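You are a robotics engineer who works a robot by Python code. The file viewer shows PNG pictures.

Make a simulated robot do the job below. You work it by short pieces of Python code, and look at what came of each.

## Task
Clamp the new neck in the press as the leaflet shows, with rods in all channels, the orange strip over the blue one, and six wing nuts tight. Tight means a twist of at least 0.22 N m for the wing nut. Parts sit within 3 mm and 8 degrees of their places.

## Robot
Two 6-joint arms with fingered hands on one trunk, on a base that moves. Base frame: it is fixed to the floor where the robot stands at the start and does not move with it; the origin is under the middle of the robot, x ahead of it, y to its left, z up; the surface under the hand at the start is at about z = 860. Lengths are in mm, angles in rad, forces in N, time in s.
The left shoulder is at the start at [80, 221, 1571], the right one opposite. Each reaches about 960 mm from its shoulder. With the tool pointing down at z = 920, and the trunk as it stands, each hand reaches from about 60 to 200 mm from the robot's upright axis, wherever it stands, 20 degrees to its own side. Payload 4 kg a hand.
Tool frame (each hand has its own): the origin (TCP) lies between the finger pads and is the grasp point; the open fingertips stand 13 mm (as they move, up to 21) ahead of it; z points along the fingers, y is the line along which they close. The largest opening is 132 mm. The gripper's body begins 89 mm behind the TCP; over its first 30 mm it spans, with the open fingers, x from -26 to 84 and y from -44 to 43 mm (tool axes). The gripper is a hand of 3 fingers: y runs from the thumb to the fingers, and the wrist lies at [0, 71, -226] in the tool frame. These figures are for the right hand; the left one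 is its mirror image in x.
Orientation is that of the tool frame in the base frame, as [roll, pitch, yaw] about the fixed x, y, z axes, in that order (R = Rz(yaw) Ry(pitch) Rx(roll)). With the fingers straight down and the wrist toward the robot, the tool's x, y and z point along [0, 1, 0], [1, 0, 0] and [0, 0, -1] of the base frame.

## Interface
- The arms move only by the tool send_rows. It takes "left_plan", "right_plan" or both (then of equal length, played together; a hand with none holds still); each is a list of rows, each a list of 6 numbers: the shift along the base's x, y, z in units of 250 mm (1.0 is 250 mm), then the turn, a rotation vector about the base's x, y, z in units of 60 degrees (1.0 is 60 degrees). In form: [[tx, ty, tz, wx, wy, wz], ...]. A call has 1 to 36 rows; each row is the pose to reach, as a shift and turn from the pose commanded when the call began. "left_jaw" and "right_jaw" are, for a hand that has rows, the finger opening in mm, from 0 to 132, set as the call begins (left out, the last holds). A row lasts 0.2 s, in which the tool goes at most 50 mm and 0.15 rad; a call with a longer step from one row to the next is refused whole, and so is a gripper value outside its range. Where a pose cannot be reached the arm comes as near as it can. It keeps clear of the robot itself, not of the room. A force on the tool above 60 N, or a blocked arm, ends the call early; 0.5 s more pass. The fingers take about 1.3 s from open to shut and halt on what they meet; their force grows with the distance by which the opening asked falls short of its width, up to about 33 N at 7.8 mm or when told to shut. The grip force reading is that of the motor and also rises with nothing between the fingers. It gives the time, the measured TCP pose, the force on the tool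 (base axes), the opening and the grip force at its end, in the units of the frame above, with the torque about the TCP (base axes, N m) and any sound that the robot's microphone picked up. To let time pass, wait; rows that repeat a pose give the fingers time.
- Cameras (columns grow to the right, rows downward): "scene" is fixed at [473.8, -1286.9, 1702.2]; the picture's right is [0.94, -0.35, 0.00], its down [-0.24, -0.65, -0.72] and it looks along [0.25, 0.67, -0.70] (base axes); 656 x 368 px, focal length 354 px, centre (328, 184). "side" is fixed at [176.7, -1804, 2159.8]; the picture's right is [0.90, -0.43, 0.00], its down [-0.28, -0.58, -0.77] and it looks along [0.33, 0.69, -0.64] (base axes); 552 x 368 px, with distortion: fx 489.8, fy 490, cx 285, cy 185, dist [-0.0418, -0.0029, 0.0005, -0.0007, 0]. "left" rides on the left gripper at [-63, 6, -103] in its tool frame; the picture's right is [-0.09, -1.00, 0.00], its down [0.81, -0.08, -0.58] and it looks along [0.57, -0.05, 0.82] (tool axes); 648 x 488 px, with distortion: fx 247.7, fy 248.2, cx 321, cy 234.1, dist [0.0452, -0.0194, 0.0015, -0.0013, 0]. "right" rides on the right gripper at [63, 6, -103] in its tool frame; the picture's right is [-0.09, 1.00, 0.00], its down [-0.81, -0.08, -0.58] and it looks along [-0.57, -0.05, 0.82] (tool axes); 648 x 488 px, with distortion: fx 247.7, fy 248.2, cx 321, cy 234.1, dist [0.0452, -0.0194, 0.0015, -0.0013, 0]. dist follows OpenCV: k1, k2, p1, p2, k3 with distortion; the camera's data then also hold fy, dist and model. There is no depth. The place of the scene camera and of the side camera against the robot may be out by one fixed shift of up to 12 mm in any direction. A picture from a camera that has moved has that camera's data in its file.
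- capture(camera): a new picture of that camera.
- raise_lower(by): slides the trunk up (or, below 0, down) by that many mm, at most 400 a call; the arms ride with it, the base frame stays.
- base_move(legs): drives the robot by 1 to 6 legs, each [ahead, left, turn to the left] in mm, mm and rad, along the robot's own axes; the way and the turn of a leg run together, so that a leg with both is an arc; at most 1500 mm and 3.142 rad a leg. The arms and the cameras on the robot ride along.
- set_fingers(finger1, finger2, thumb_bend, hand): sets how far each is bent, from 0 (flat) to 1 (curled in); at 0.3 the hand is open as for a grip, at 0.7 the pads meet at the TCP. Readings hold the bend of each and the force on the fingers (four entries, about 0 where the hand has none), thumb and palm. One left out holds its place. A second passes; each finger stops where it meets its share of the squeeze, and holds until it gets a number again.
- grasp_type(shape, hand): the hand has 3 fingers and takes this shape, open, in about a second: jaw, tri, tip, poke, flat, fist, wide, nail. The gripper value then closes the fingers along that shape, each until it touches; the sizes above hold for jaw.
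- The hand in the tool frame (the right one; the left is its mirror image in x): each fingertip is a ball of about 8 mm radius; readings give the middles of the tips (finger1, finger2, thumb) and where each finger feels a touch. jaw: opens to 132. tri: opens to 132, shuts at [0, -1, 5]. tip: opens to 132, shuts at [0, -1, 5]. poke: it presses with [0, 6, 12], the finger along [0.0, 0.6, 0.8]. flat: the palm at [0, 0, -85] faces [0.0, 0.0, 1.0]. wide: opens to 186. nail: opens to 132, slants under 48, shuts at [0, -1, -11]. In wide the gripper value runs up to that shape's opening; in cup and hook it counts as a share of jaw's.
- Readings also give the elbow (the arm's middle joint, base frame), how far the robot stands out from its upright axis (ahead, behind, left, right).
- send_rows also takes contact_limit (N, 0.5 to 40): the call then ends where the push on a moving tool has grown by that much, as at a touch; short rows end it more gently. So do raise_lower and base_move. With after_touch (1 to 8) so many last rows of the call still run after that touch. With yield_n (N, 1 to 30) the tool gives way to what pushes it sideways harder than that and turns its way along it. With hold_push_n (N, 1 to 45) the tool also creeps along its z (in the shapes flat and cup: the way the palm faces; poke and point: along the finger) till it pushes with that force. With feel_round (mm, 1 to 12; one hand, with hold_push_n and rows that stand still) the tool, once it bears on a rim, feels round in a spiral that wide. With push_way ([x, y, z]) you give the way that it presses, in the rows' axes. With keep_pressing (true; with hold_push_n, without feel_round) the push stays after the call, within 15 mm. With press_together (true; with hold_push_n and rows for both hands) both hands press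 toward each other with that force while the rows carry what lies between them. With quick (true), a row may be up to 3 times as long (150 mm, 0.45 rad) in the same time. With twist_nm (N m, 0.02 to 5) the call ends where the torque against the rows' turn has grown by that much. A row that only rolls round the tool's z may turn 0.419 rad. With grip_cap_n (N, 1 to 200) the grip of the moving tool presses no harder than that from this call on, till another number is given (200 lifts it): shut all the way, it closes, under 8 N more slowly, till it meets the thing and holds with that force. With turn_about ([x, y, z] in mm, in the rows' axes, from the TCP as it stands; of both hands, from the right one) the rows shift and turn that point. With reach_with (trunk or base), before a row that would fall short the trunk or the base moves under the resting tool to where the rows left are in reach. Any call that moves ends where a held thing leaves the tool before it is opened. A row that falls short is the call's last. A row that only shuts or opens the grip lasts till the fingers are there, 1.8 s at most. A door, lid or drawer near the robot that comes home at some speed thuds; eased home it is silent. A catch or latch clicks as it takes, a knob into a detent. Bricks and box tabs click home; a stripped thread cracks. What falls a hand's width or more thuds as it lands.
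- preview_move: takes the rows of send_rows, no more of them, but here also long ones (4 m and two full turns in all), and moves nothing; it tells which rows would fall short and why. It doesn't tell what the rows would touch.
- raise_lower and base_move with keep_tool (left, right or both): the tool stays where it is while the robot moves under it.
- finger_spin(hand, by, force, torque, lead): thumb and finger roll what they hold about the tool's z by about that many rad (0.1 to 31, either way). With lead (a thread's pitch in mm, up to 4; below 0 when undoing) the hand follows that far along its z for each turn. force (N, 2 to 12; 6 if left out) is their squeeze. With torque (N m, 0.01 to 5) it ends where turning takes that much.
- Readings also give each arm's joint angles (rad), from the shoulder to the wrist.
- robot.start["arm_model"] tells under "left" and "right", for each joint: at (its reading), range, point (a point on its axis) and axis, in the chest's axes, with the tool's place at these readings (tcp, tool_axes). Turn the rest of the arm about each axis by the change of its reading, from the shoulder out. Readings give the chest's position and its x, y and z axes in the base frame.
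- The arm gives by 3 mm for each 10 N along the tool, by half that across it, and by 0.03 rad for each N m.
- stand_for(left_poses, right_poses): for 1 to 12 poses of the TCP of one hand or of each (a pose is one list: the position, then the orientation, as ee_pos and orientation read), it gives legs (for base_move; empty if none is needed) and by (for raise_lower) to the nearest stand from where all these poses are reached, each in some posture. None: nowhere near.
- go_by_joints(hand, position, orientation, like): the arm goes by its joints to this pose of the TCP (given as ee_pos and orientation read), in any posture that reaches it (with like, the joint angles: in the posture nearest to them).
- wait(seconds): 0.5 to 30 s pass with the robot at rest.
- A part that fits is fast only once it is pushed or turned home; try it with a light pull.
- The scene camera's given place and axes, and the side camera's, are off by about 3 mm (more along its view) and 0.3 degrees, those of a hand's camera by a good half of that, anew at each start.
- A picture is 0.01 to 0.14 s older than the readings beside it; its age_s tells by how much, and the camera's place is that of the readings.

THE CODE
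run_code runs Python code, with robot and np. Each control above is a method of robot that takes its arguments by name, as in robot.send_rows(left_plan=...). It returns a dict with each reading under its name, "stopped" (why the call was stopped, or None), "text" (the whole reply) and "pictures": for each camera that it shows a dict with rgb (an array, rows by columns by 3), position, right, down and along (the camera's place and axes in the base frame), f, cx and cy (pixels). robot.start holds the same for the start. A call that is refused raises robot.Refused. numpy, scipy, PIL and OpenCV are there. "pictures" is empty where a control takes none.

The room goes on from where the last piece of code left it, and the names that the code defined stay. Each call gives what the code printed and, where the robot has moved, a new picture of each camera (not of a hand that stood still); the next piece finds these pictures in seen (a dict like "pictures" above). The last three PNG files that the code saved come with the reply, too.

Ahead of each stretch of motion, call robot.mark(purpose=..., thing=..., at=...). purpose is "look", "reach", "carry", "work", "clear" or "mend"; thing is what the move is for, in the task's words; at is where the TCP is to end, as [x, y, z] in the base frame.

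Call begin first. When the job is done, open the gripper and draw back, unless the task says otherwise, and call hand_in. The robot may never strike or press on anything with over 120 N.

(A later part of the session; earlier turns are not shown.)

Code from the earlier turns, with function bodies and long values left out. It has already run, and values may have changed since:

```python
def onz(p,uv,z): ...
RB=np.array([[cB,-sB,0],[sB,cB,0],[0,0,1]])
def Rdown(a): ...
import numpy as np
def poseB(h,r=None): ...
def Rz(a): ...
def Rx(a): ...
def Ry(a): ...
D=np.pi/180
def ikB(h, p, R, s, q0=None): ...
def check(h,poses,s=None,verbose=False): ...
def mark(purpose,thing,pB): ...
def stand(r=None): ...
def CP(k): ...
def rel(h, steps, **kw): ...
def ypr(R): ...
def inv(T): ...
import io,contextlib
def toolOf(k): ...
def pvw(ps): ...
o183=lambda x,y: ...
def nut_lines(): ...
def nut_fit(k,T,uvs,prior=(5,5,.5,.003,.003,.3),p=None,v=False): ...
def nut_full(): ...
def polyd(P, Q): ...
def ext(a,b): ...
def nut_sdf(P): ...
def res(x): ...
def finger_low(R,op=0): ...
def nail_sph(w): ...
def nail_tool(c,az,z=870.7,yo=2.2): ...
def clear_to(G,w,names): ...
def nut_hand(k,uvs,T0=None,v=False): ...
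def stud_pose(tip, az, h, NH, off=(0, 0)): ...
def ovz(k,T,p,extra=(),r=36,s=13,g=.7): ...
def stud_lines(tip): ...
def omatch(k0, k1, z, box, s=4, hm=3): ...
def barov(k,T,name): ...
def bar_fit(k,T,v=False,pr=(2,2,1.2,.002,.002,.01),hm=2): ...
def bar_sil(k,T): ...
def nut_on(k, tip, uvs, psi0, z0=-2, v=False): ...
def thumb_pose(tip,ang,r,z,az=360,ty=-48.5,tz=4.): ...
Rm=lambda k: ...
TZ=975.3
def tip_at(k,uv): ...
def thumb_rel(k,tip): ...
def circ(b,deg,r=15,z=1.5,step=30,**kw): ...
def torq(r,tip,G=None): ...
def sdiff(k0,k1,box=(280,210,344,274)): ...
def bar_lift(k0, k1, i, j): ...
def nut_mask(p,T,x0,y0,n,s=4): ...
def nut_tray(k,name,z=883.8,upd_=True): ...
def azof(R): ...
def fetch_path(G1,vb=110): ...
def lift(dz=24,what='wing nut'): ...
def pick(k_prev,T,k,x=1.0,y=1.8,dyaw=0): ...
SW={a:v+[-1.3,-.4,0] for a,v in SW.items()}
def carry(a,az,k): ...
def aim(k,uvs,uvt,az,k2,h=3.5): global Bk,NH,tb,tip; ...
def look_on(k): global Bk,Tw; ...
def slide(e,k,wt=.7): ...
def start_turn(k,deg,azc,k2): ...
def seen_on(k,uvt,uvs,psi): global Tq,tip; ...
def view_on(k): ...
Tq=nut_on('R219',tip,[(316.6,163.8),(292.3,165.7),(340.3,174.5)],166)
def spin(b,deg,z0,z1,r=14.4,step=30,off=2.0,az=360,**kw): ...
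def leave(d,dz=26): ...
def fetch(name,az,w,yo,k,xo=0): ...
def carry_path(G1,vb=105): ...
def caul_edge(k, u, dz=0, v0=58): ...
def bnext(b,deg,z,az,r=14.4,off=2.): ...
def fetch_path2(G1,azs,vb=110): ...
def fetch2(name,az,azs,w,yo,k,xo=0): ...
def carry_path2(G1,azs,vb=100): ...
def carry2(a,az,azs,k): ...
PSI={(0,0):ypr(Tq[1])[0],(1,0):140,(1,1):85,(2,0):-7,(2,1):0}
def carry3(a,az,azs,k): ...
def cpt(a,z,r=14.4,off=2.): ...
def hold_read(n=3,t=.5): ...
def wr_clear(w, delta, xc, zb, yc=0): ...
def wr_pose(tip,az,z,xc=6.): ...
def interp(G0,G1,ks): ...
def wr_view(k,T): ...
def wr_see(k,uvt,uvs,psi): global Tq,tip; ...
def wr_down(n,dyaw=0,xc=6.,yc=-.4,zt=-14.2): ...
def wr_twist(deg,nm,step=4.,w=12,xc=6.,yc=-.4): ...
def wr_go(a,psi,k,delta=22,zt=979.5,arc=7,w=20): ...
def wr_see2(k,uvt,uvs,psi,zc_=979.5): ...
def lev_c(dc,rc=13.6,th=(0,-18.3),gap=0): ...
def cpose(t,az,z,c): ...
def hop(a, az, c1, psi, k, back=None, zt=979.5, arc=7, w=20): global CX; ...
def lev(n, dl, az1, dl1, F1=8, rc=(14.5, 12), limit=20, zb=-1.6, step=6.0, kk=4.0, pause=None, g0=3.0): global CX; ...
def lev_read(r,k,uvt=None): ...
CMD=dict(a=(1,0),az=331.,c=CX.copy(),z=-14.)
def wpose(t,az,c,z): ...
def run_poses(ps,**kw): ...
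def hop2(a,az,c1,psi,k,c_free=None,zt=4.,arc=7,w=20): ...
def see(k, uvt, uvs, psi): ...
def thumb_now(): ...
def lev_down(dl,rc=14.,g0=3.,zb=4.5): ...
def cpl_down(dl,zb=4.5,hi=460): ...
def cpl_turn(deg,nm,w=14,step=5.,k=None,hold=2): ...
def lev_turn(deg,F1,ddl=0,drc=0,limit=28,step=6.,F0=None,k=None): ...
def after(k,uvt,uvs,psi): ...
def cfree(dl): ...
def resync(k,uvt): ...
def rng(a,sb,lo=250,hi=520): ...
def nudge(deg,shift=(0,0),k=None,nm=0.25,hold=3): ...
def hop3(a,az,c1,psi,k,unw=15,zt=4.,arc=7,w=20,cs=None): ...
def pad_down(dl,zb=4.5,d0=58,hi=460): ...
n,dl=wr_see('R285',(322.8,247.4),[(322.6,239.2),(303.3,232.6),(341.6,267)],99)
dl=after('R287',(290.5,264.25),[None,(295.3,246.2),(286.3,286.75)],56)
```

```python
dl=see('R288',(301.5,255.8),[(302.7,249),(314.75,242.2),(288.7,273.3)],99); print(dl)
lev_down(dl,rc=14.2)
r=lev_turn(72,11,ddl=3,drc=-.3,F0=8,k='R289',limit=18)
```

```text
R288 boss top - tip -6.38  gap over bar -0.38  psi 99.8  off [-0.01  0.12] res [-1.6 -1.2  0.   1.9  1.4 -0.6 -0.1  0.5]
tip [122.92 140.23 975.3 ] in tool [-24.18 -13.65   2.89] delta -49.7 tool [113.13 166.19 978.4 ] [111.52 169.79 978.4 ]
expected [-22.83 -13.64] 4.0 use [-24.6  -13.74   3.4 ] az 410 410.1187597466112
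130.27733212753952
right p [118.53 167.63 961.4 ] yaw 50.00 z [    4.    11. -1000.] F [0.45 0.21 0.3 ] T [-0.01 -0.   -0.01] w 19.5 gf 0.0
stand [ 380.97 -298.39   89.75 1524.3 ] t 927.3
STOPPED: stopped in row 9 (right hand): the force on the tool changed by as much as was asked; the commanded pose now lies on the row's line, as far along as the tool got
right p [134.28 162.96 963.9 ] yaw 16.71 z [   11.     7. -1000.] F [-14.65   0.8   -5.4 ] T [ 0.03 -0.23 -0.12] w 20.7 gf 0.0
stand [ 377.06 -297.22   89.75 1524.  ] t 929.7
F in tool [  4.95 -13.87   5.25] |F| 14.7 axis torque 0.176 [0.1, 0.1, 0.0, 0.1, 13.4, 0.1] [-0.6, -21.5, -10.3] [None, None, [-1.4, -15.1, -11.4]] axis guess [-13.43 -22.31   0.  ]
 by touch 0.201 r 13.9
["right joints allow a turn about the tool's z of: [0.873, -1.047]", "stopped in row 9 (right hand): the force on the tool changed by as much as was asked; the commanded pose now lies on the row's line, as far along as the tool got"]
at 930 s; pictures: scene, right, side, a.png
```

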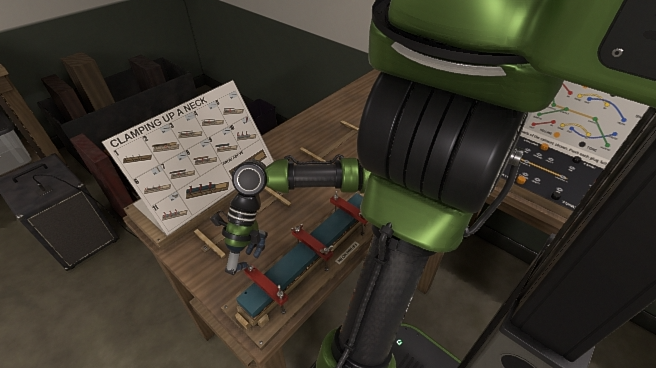

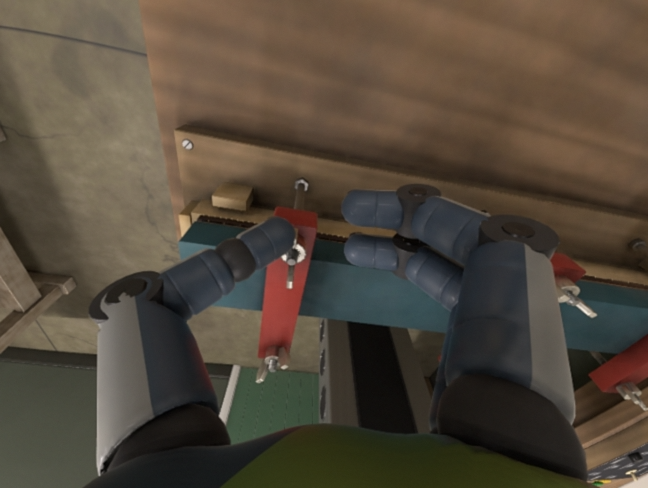

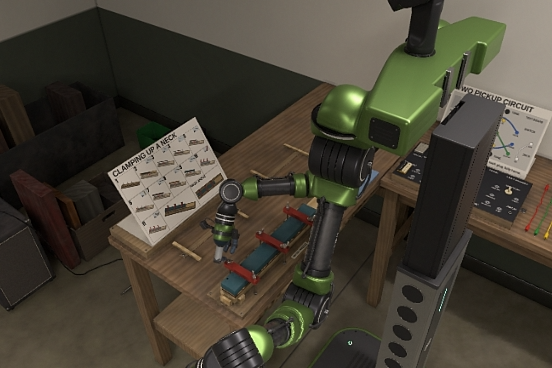

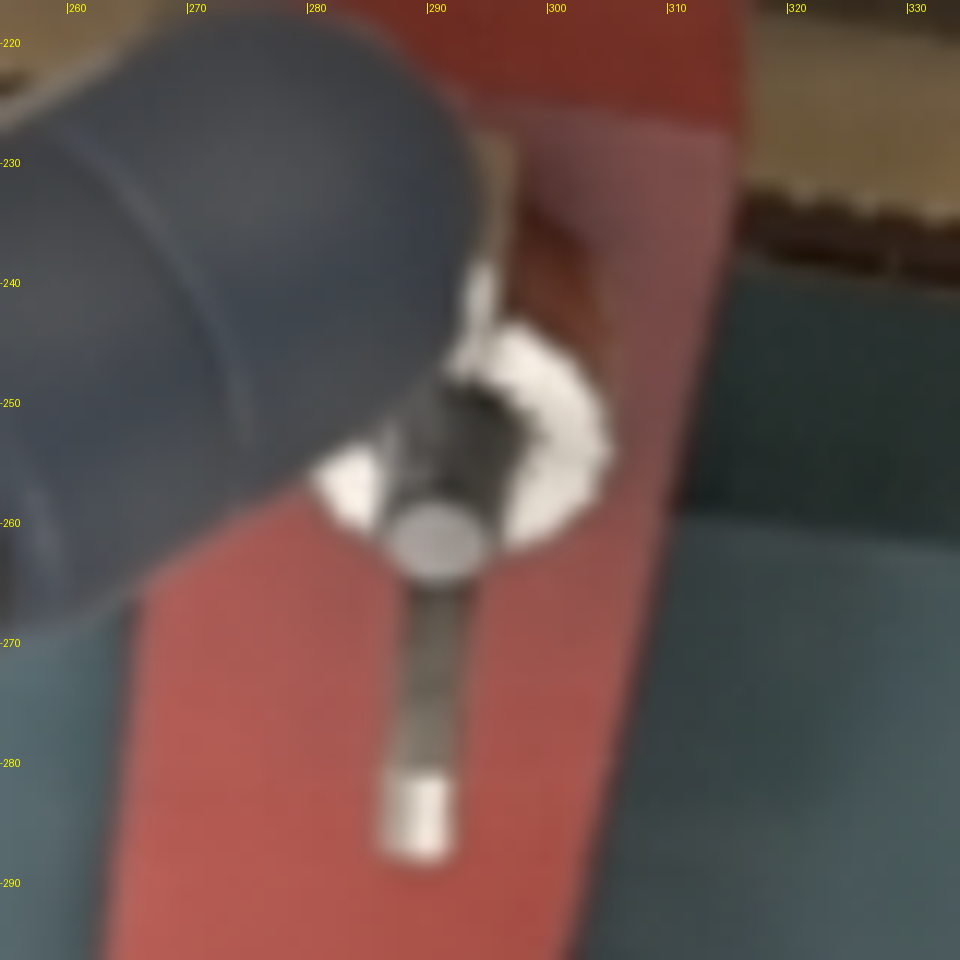

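```python
r0,R0,F0=CMD['last']
dl=after('R289',(290.7,261.6),[(292.2,253.5),None,(289.1,284.6)],95); print(dl,PSI)
import linecache
ks=sorted([k for k in linecache.cache if k.startswith('code')],key=lambda s:int(s[4:]))
print(ks[0],ks[-1],len(ks))
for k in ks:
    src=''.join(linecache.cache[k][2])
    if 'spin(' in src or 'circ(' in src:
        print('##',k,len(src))
```

```text
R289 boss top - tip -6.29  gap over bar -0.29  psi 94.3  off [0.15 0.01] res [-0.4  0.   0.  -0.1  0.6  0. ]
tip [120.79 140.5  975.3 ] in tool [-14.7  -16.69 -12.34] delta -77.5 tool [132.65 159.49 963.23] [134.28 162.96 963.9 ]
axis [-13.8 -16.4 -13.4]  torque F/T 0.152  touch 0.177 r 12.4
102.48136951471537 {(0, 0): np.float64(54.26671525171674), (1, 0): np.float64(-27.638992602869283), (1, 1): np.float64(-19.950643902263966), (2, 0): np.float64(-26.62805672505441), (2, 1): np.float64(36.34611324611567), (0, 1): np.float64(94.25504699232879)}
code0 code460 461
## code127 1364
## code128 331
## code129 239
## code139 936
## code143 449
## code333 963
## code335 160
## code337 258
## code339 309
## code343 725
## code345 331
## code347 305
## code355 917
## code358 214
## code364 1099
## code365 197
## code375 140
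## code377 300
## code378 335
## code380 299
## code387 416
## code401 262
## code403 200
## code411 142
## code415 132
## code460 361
at 930 s; pictures: none, as the robot has not moved
```

```python
resync('R289',(290.7,261.6))
def lev_push(mm,deg,dl,k,limit=22,hold=4):
    t=SW[CMD['a']]; nv=np.array([np.cos(dl*D),np.sin(dl*D)]); c0,az0=CMD['c'],CMD['az']; m=int(max(np.ceil(mm/1.3),np.ceil(deg/3)))
    ps=[wpose(t,az0-deg*i/m,c0-nv*mm*i/m,CMD['z']) for i in range(1,m+1)]
    mark('work','wing nut',ps[-1][0]); r=run_poses(ps+[ps[-1]]*hold,contact_limit=limit)
    CMD.update(c=c0-nv*mm,az=az0-deg); R=poseB('right')[1]; F=RB.T@np.array(r.get('right_mean force',r['right_force'])); CMD['last']=(r,R,F)
    print('F in tool',R.T@F,r['right_finger forces'],r['right_fingertips'][2],r.get('right_touch'))
    print([l for l in r['text'].split('\n') if not l.startswith(('left_','right_','chest','trunk','robot x','stands','clock'))]); wr_view(k,Tq); return r
r=lev_push(4.5,3,106,'R290')
```

```text
[-13.46 -20.16] 376.7140830258073 -13.158407356813303
right p [135.74 162.29 962.1 ] yaw 13.96 z [   12.    10. -1000.] F [-21.52   1.52  -6.5 ] T [ 0.04 -0.31 -0.14] w 20.4 gf 0.1
stand [ 374.16 -297.14   89.76 1524.2 ] t 932.0
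  meanF [-20.89   2.13  -5.95]
F in tool [  7.07 -19.84   5.73] [0.0, 0.0, 0.0, 0.0, 20.7, 0.0] [0.2, -18.5, -11.6] [None, None, [-2.5, -14.0, -12.3]]
["right joints allow a turn about the tool's z of: [0.698, -1.222]"]
at 932 s; pictures: scene, side, a.png
```

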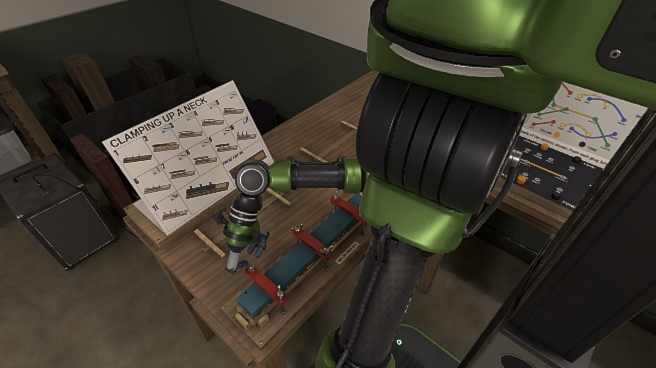

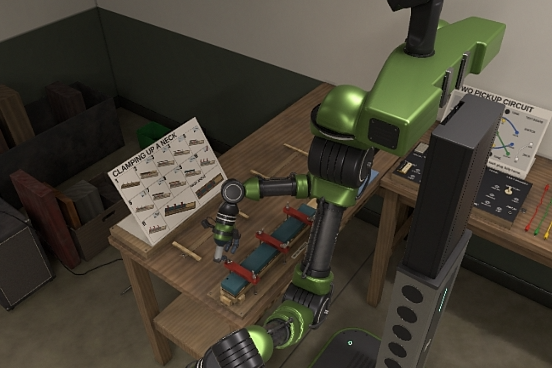

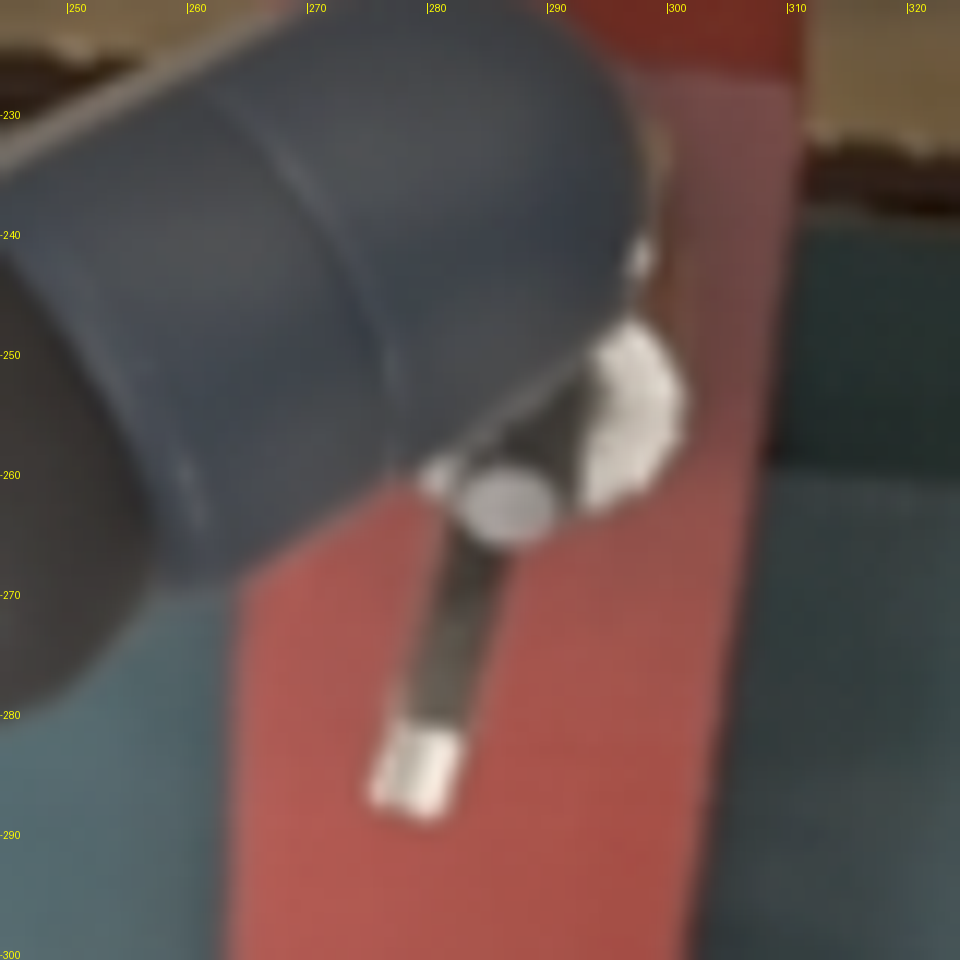

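```python
dl=after('R290',(286.7,262.6),[None,None,(279,284.6)],79); print(dl,PSI, CMD['c'])
```

```text
R290 boss top - tip -6.46  gap over bar -0.46  psi 78.1  off [-0. -0.] res [ 0. -0. -0. -0.]
tip [121.7  142.53 975.3 ] in tool [-14.24 -18.48 -13.39] delta -64.3 tool [136.41 160.93 962.3 ] [135.74 162.29 962.1 ]
axis [-14.4 -18.5 -13.2]  torque F/T 0.276  touch 0.267 r 12.7
115.70432248356269 {(0, 0): np.float64(54.26671525171674), (1, 0): np.float64(-27.638992602869283), (1, 1): np.float64(-19.950643902263966), (2, 0): np.float64(-26.62805672505441), (2, 1): np.float64(36.34611324611567), (0, 1): np.float64(78.08238628292966)} [-12.22 -24.48]
at 932 s; pictures: none, as the robot has not moved
```

```python
r=lev_push(1.5,12,116,'R291')
```

```text
right p [141.36 159.86 963.  ] yaw 2.05 z [    8.     7. -1000.] F [-20.38   7.26  -6.2 ] T [-0.07 -0.34 -0.19] w 19.9 gf 0.0
stand [ 375.67 -295.79   89.76 1523.9 ] t 933.8
  meanF [-20.97   7.4   -6.88]
F in tool [  8.09 -20.75   6.76] [0.1, 0.0, 0.1, 0.0, 21.2, 0.0] [0.2, -18.5, -11.6] [None, None, [-3.9, -13.6, -11.4]]
["right joints allow a turn about the tool's z of: [0.524, -1.571]"]
at 934 s; pictures: scene, right, side, a.png
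```

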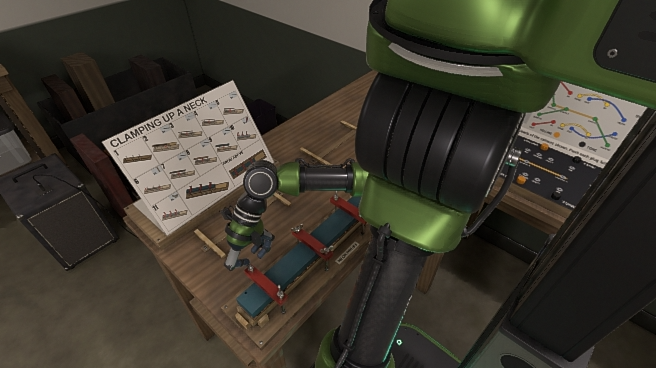

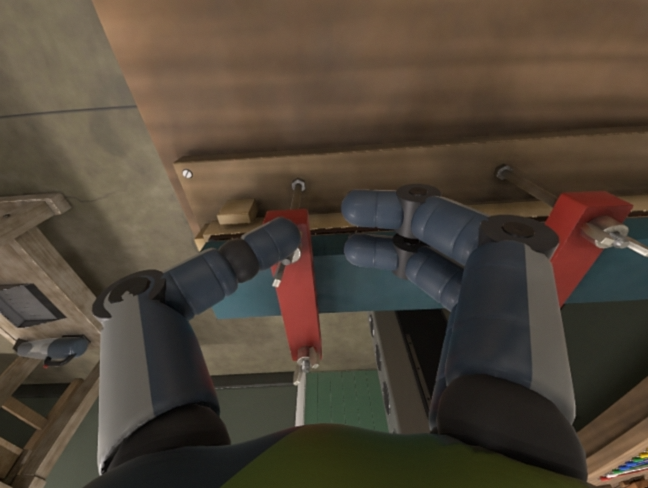

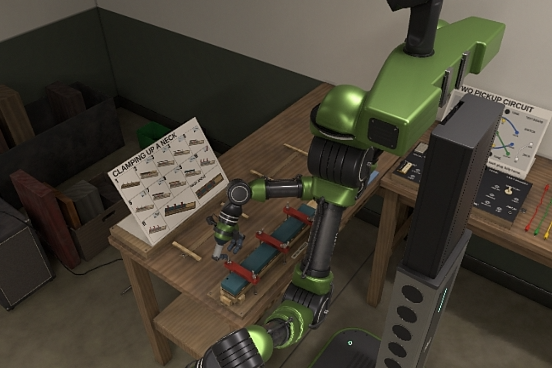

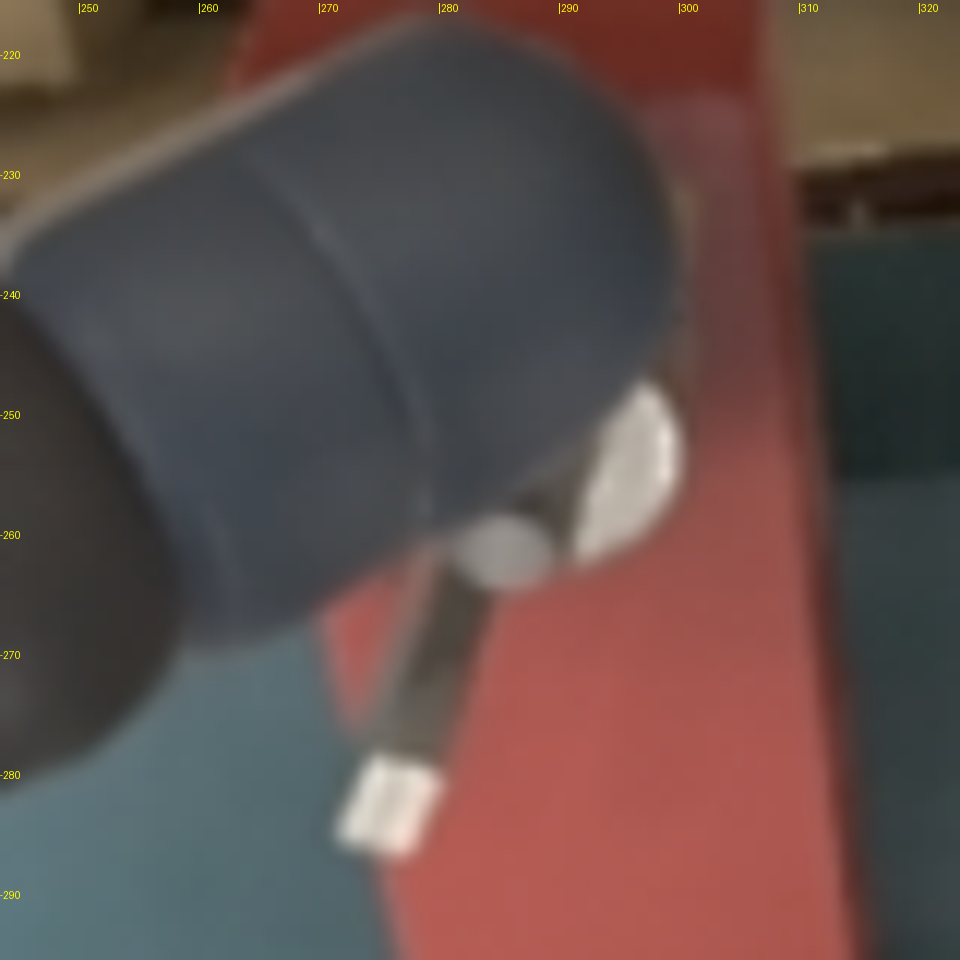

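```python
dl=after('R291',(285.25,261.3),[None,None,(275.8,282.3)],61); print(dl, CMD['c'])
CMD['c']=CMD['c']+0
t=SW[CMD['a']]; c0,az0=CMD['c'].copy(),CMD['az']; c1=c0+np.array([-1.2,-.7]); m=7
ps=[wpose(t,az0-20*i/m,c0+(c1-c0)*i/m,CMD['z']) for i in range(1,m+1)]
mark('work','wing nut',ps[-1][0]); r=run_poses(ps+[ps[-1]]*3,contact_limit=20)
CMD.update(c=c1,az=az0-20); R=poseB('right')[1]; F=RB.T@np.array(r.get('right_mean force',r['right_force'])); CMD['last']=(r,R,F)
print('F in tool',R.T@F,r['right_finger forces'],r['right_fingertips'][2],r.get('right_touch')); wr_view('R292',Tq)
```

```text
R291 boss top - tip -6.50  gap over bar -0.50  psi 61.8  off [-0. -0.] res [ 0. -0. -0. -0.]
tip [122.29 142.45 975.3 ] in tool [-15.18 -19.62 -11.25] delta -59.8 tool [141.46 158.39 964.33] [141.36 159.86 963.  ]
axis [-14.1 -19.3 -12.5]  torque F/T 0.258  touch 0.257 r 11.7
120.17596258475061 [-11.57 -25.83]
right p [143.06 153.06 965.9 ] yaw -18.18 z [   14.     6. -1000.] F [-22.19  13.21  -5.4 ] T [-0.16 -0.31 -0.12] w 20.6 gf 0.0
stand [ 373.59 -295.02   89.76 1524.3 ] t 936.0
  meanF [-21.76  12.92  -4.73]
F in tool [  5.44 -24.76   4.5 ] [0.0, 0.0, 0.0, 0.0, 25.5, 0.0] [-0.4, -21.2, -11.1] [None, None, [-1.3, -14.5, -10.8]]
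at 936 s; pictures: scene, right, side, a.png
```

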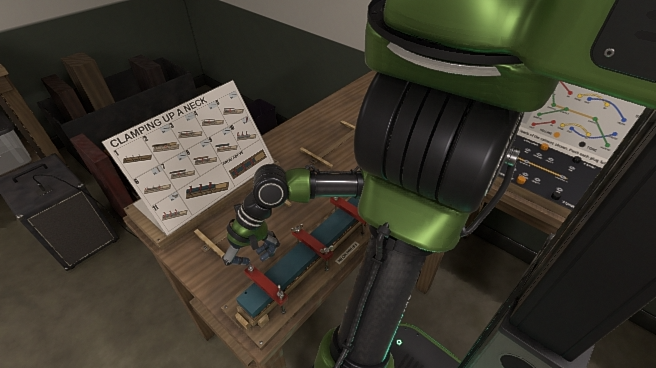

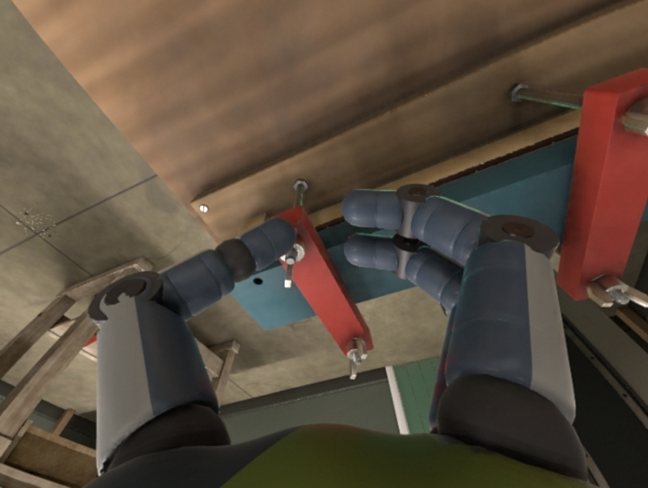

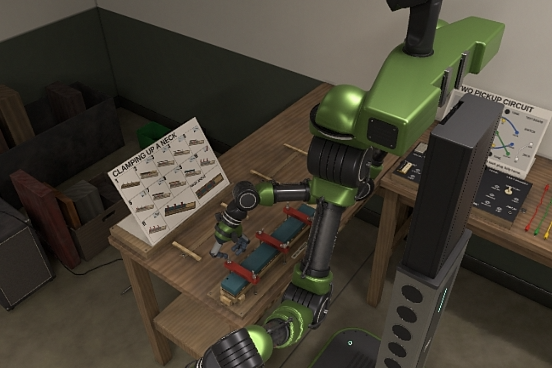

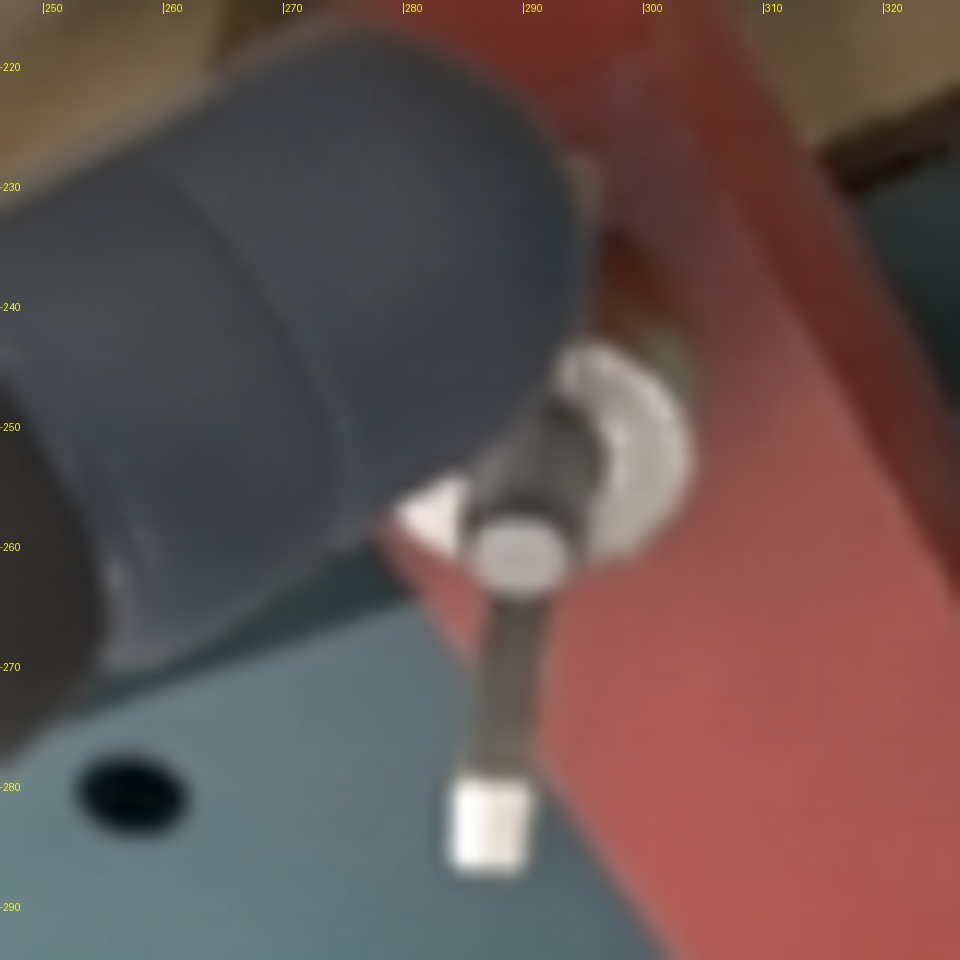

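```python
dl=after('R292',(289.7,260.8),[None,None,(287.2,283.1)],58); print(dl, CMD['c'])
hop2((0,0),435,np.array([6,-.4]),PSI[(0,0)],'R293',c_free=cfree(dl),w=None)
```

```text
R292 boss top - tip -6.57  gap over bar -0.57  psi 57.8  off [-0. -0.] res [ 0.  0. -0. -0.]
tip [123.42 141.43 975.3 ] in tool [-15.55 -17.5  -10.7 ] delta -75.9 tool [145.05 150.85 965.  ] [143.06 153.06 965.9 ]
axis [-14.2 -17.1 -12.3]  torque F/T 0.323  touch 0.332 r 13.1
104.0815880898092 [-12.77 -26.53]
right 14 rows: joint margin 0.13, stretch left 83, leaflet gap 253, arm lowest z 1123, max dq 0.14
right p [127.61  38.99 982.4 ] yaw 75.28 z [  -10.     8. -1000.] F [ 0.81  0.02 -0.4 ] T [ 0.02 -0.05  0.  ] w 19.6 gf 0.0
stand [ 379.18 -298.35   89.75 1522.8 ] t 939.3
None [[12.6, 16.7, -11.3], [-11.8, 18.3, -11.0], [0.1, -19.1, -11.4]]
at 939 s; pictures: scene, right, side, a.png
```

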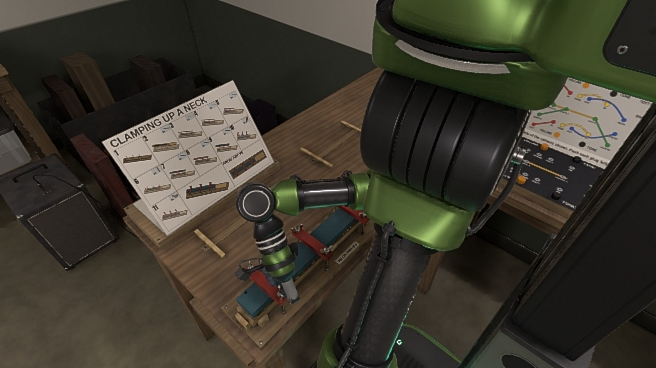

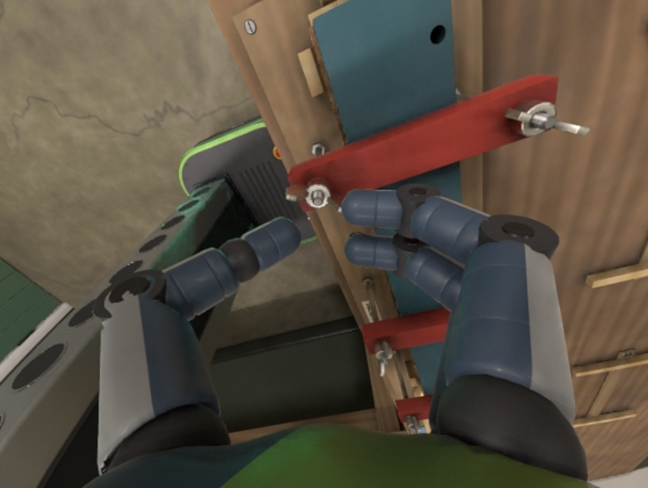

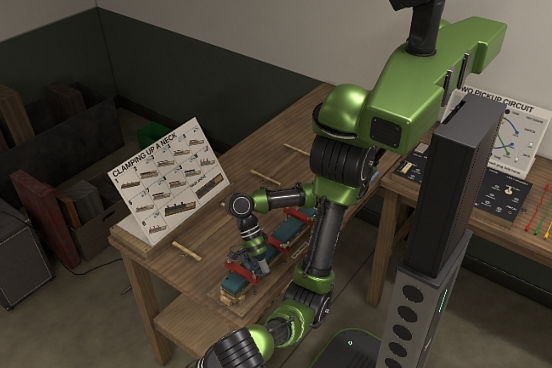

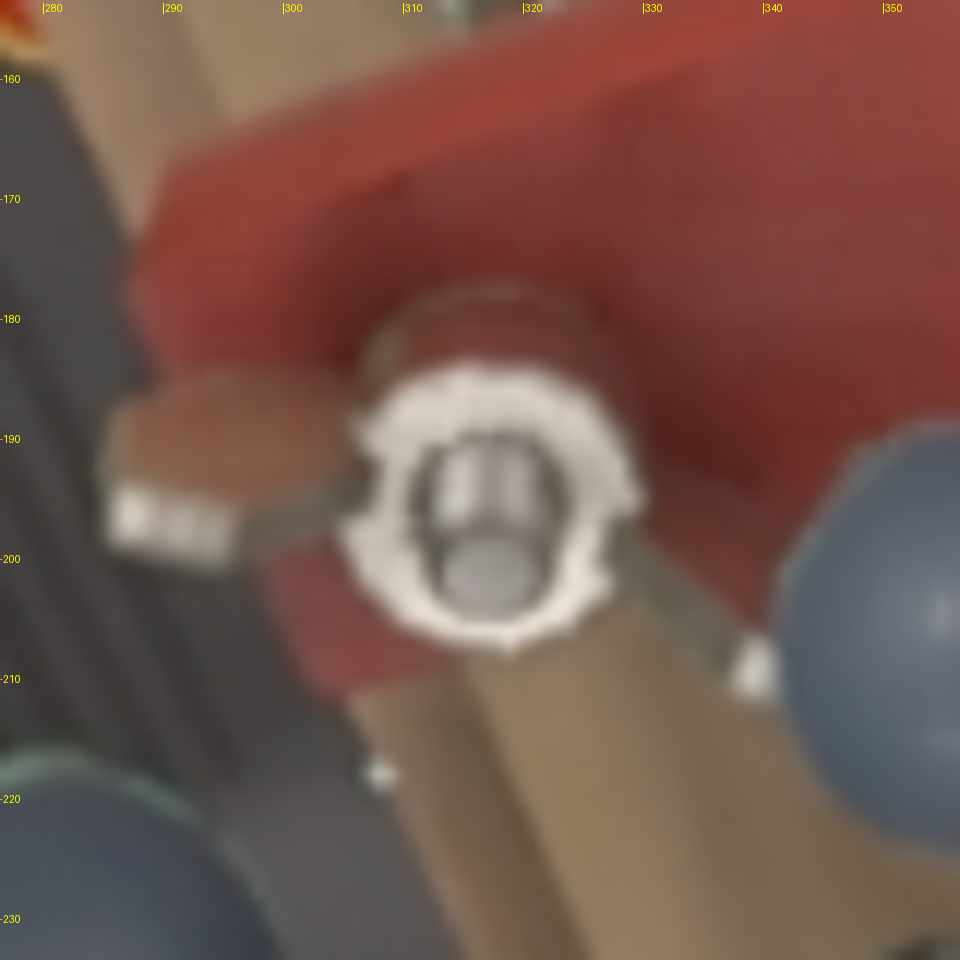

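```python
CMD['z']=6.3
dl=see('R293',(317.2,201.1),[(317.2,195.2),None,(290.7,197.3)],54); print(dl)
cpl_down(dl)
def cpl_step(deg,nm,w=None,step=4.,hold=1):
    with contextlib.redirect_stdout(io.StringIO()) as f: r=cpl_turn(deg,nm,w=w,step=step,hold=hold)
    R=poseB('right')[1]; F=RB.T@np.array(r['right_force']); d=-(R@np.r_[CMD['c'],0])/1000; T=r['right_torque'][2]+d[0]*F[1]-d[1]*F[0]
    ff=r['right_finger forces']; t=r.get('right_touch') or [None]*3; f1=0 if t[0] is not None else 1
    T2=(ff[f1]+ff[4])/2*np.hypot(*(np.array(t[f1])-t[2])[:2])/1000 if t[f1] is not None and t[2] is not None else np.nan
    print('az %.1f  T %.3f  by fingers %.3f'%(azof(R),T,T2),np.round(R.T@F,1),ff,r['stopped'] and 'STOP',[l for l in r['text'].split('\n') if 'sound' in l or 'hear' in l or 'crack' in l]); return r,(T+T2)/2 if np.isfinite(T2) else T
r,T=cpl_step(20,.3,w=14)
while T<.3 and not r['stopped'] and CMD['az']>350:
    r,T=cpl_step(10,.36-T)
wr_view('R294',Tq)
```

```text
R293 boss top - tip -6.79  gap over bar -0.79  psi 56.2  off [-0.05 -0.06] res [-0.1  0.   0.3  0.  -0.2 -0.2]
tip [123.45  36.47 975.3 ] in tool [ 6.59 -1.57  8.12] delta 19.1 tool [130.31  36.26 983.35] [127.61  38.99 982.4 ]
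expected [ 6.  -0.4] 6.3 use [ 7.08 -1.51  7.15] az 435 435.28002800279387
18.943306343508027
right p [127.34  37.21 961.3 ] yaw 77.52 z [  -11.     5. -1000.] F [-0.8  0.2 -0.3] T [-0.01 -0.02 -0.05] w 19.6 gf 0.0
stand [ 379.4  -298.35   89.75 1522.8 ] t 940.8
az 417.5  T 0.128  by fingers 0.108 [-0.9  1.3 -2.8] [3.5, 0.1, 0.0, 0.0, 3.7, 0.0] None []
az 407.4  T 0.172  by fingers 0.134 [-1.5 -1.3 -1.3] [3.7, 0.0, 0.1, 0.0, 5.0, 0.1] None []
az 397.7  T 0.112  by fingers 0.138 [-2.2 -2.7  0.7] [3.8, 0.0, 0.1, 0.1, 5.7, 0.1] None []
az 387.7  T 0.213  by fingers 0.220 [-2.6 -0.9  0.6] [5.9, 0.0, 0.0, 0.0, 8.6, 0.0] None []
az 385.9  T 0.332  by fingers 0.334 [-1.7  0.4  0.4] [9.8, 0.0, 0.0, 0.0, 11.9, 0.0] STOP []
at 947 s; pictures: scene, right, side, a.png
```

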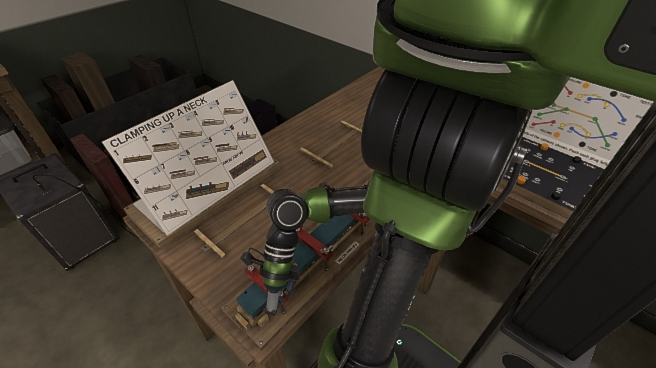

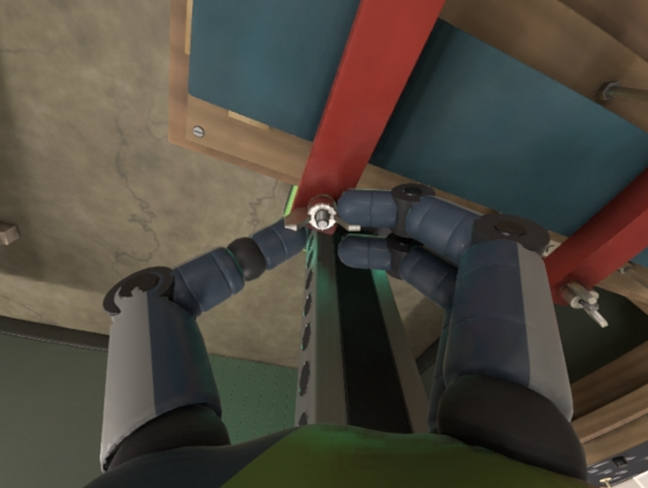

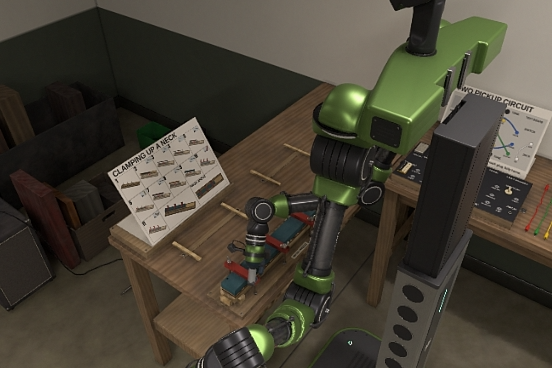

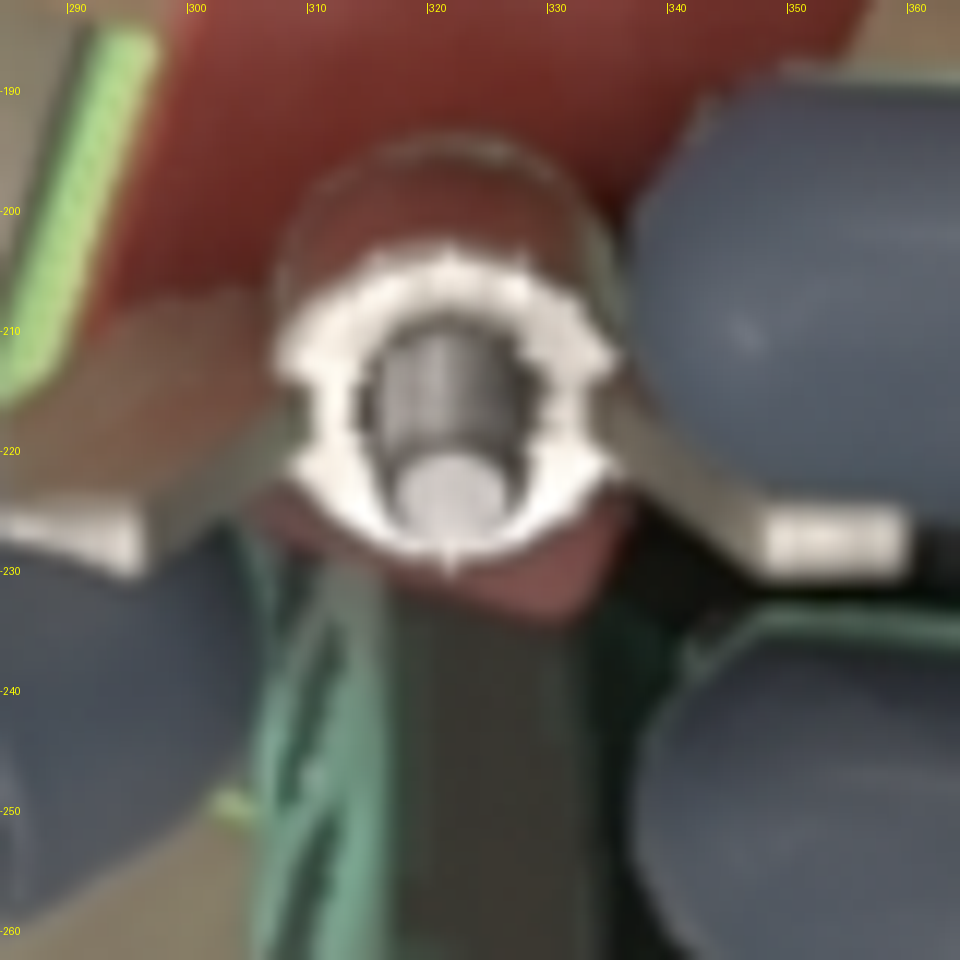

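```python
n,dl=wr_see('R294',(322,224),[(321.7,215.8),(353.8,227.6),(290.3,227.3)],20); PSI[(0,0)]=ypr(Tq[1])[0]
sb=np.array(stand(),float)
def tpose(t,az,c,z,tx=0,ty=0):
    # lean about the middle of the balls (tool z=-11.7), tool axes
    R0=Rdown(az*D); R=R0@Rx(tx*D)@Ry(ty*D); P=np.array(t,float)-R0@np.array([0,0,z+11.7])
    return P-R@np.array([c[0],c[1],-11.7]),R
def marg(G):
    q,m,sl,P=ikB('right',np.array(G[0],float),G[1],sb)
    return (None if q is None else (round(float(m),2),round(float(sl))))
for a,az in (((0,1),438),((2,1),417)):
    print(a)
    for tx in (-12,-6,0,6,12):
        print(tx,[ (ty,marg(tpose(SW[a],az,(6,0),4,tx,ty))) for ty in (-14,-7,0,7,14)])
```

```text
R294 boss top - tip -6.16  gap over bar -0.16  psi 19.9  off [-0.05  0.13] res [ 0.3  2.1 -0.4 -0.9  0.1 -0.8 -0.2  0.5]
tip [121.3   37.98 975.3 ] in tool [  7.51   0.88 -15.1 ] delta 6.2 tool [123.89  31.06 960.11] [123.1   32.67 960.9 ]
(0, 1)
-12 [(-14, (0.19, -4)), (-7, (0.24, 18)), (0, (0.23, 40)), (7, (0.25, 59)), (14, (0.29, 75))]
-6 [(-14, (0.19, -15)), (-7, (0.26, 7)), (0, (0.22, 28)), (7, (0.23, 47)), (14, (0.26, 63))]
0 [(-14, (0.19, -27)), (-7, (0.19, -6)), (0, (0.22, 15)), (7, (0.21, 33)), (14, (0.24, 50))]
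6 [(-14, (0.16, -41)), (-7, (0.19, -19)), (0, (0.26, 1)), (7, (0.21, 19)), (14, (0.22, 35))]
12 [(-14, (0.09, -55)), (-7, (0.16, -34)), (0, (0.19, -15)), (7, (0.24, 3)), (14, (0.21, 19))]
(2, 1)
-12 [(-14, (-0.22, 171)), (-7, (-0.17, 191)), (0, (-0.11, 209)), (7, (-0.05, 223)), (14, (0.01, 234))]
-6 [(-14, (-0.26, 158)), (-7, (-0.21, 178)), (0, (-0.16, 195)), (7, (-0.1, 209)), (14, (-0.04, 220))]
0 [(-14, (-0.3, 144)), (-7, (-0.25, 163)), (0, (-0.2, 179)), (7, (-0.15, 193)), (14, (-0.1, 204))]
6 [(-14, (-0.33, 128)), (-7, (-0.29, 146)), (0, (-0.24, 162)), (7, (-0.19, 176)), (14, (-0.14, 186))]
12 [(-14, (-0.36, 111)), (-7, (-0.32, 128)), (0, (-0.28, 144)), (7, (-0.23, 157)), (14, (-0.18, 168))]
at 947 s; pictures: none, as the robot has not moved
```

```python
CMD['tilt']=np.zeros(2)
def wpose(t,az,c,z,tl=None):
    tl=CMD['tilt'] if tl is None else tl; return tpose(t,az,c,z,tl[0],tl[1])
def hop3(a,az,c1,psi,k,unw=15,zt=4.,arc=7,w=20,cs=None,tilt=(0,0),go=True):
    t0=SW[CMD['a']]; t=SW[a]; az0,c0,z0,l0=CMD['az'],CMD['c'],CMD['z'],CMD['tilt']; cs=c0 if cs is None else np.array(cs,float); tilt=np.array(tilt,float)
    up=[wpose(t0,az0+da,c0+(cs-c0)*s,z) for da,z,s in ((unw*.53,z0,.5),(unw,z0+1,1),(unw+3,z0+9,1),(unw+6,zt+1,1))]; az1=az0+unw+6
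    L=np.hypot(*(t-t0)[:2]); n=int(max(np.ceil(abs(az-az1)/8.),np.ceil(L/30),2)); ps=list(up)
    for i in range(1,n+1):
        s=i/n; e=s*s*(3-2*s); ps.append(wpose(t0+(t-t0)*e,az1+(az-az1)*s,cs+(c1-cs)*e,zt+1-s+(arc if L>20 else 1)*max(np.sin(np.pi*s),0)**.6,l0+(tilt-l0)*s))
    tx=pvw(ps); ww=check('right',ps); assert 'every row' in tx,tx
    if not go: return
    mark('reach','wing nut',ps[-1][0]); r=run_poses(ps,**({} if w is None else dict(right_jaw=w))); print(r['stopped'],r['right_fingertips'])
    CMD.update(a=a,az=az,c=np.array(c1,float),z=zt,tilt=tilt); wr_view(k,(t-[0,0,6.3],Rz(psi*D)))
def az_t(R): return azof(R@(Rx(CMD['tilt'][0]*D)@Ry(CMD['tilt'][1]*D)).T)
def see(k,uvt,uvs,psi):
    n,_=wr_see(k,uvt,uvs,psi); G=toolOf(k); Gc=wpose(SW[CMD['a']],CMD['az'],CMD['c'],CMD['z'])
    zz=(G[0][2]*1.2+poseB('right')[0][2]*1.2+Gc[0][2]*.6)/3; t=onz(CP(k),uvt,TZ+G[0][2]-zz); n=inv(G)[0]+inv(G)[1]@t
    u=Gc[1].T@[0,0,1.]; s=(-11.7-n[2])/u[2]; c=(n+u*s)[:2]; print('expected',CMD['c'],CMD['z'],'use',c,s-11.7,'az',CMD['az'],az_t(poseB('right')[1]))
    CMD.update(c=c,z=s-11.7,az=(CMD['az']+az_t(poseB('right')[1]))/2); PSI[CMD['a']]=ypr(Tq[1])[0]; CMD['bt']=(Tq[0][2]-TZ-6.4)/2
    return (CMD['az']-PSI[CMD['a']]+30)%180-30
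def cpl_step(deg,nm,w=None,step=4.,hold=1):
    c=np.r_[CMD['c'],-11.7]; G=wpose(SW[CMD['a']],CMD['az'],CMD['c'],CMD['z']); n=int(np.ceil(deg/step)); kw={} if w is None else dict(right_jaw=w)
    mark('work','wing nut',wpose(SW[CMD['a']],CMD['az']-deg,CMD['c'],CMD['z'])[0])
    with contextlib.redirect_stdout(io.StringIO()) as f:
        r=rel('right',[[0,0,0,0,0,-deg*min(i,n)/n*D] for i in range(1,n+1+hold)],turn_about=[float(x) for x in RB@G[1]@c],twist_nm=nm,**kw)
    R=poseB('right')[1]; CMD['az']=CMD['az']-deg if not r['stopped'] else az_t(R)
    F=RB.T@np.array(r['right_force']); d=-(R@c)/1000; T=r['right_torque'][2]+d[0]*F[1]-d[1]*F[0]
    ff=r['right_finger forces']; t=r.get('right_touch') or [None]*3; f1=0 if t[0] is not None else 1
    T2=(ff[f1]+ff[4])/2*np.hypot(*(np.array(t[f1])-t[2])[:2])/1000 if t[f1] is not None and t[2] is not None else np.nan
    print('az %.1f  T %.3f  by fingers %.3f'%(az_t(R),T,T2),np.round(R.T@F,1),ff,r['stopped'] and 'STOP',[l for l in r['text'].split('\n') if not l.startswith(('left_','right','chest','trunk','robot x','stands','clock','stopped'))]); return r,(T+T2)/2 if np.isfinite(T2) else T
print([(az,marg(tpose(SW[(0,1)],az,(6,0),-13.5,-3,5))) for az in range(438,335,-12)])
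CMD.update(c=np.array([6.9,.5]),z=-14.2)
hop3((0,1),438,np.array([6,-.4]),PSI[(0,1)],'R295',unw=13,tilt=(-3,5))
```

```text
[(438, (0.27, 27)), (426, (0.35, 39)), (414, (0.44, 50)), (402, (0.55, 61)), (390, (0.66, 71)), (378, (0.77, 78)), (366, (0.77, 84)), (354, (0.53, 87)), (342, (0.26, 88))]
right 9 rows: joint margin 0.21, stretch left 35, leaflet gap 222, arm lowest z 1115, max dq 0.17
right p [125.75 143.37 978.5 ] yaw 77.02 z [ -86.   77. -993.] F [ 0.14  0.26 -0.1 ] T [-0.01 -0.03 -0.02] w 20.6 gf 0.0
stand [ 379.36 -296.74   89.75 1523.9 ] t 950.1
None [[11.3, 17.7, -10.2], [-11.7, 18.3, -11.2], [-0.2, -18.8, -11.9]]
at 950 s; pictures: scene, right, side, a.png
```

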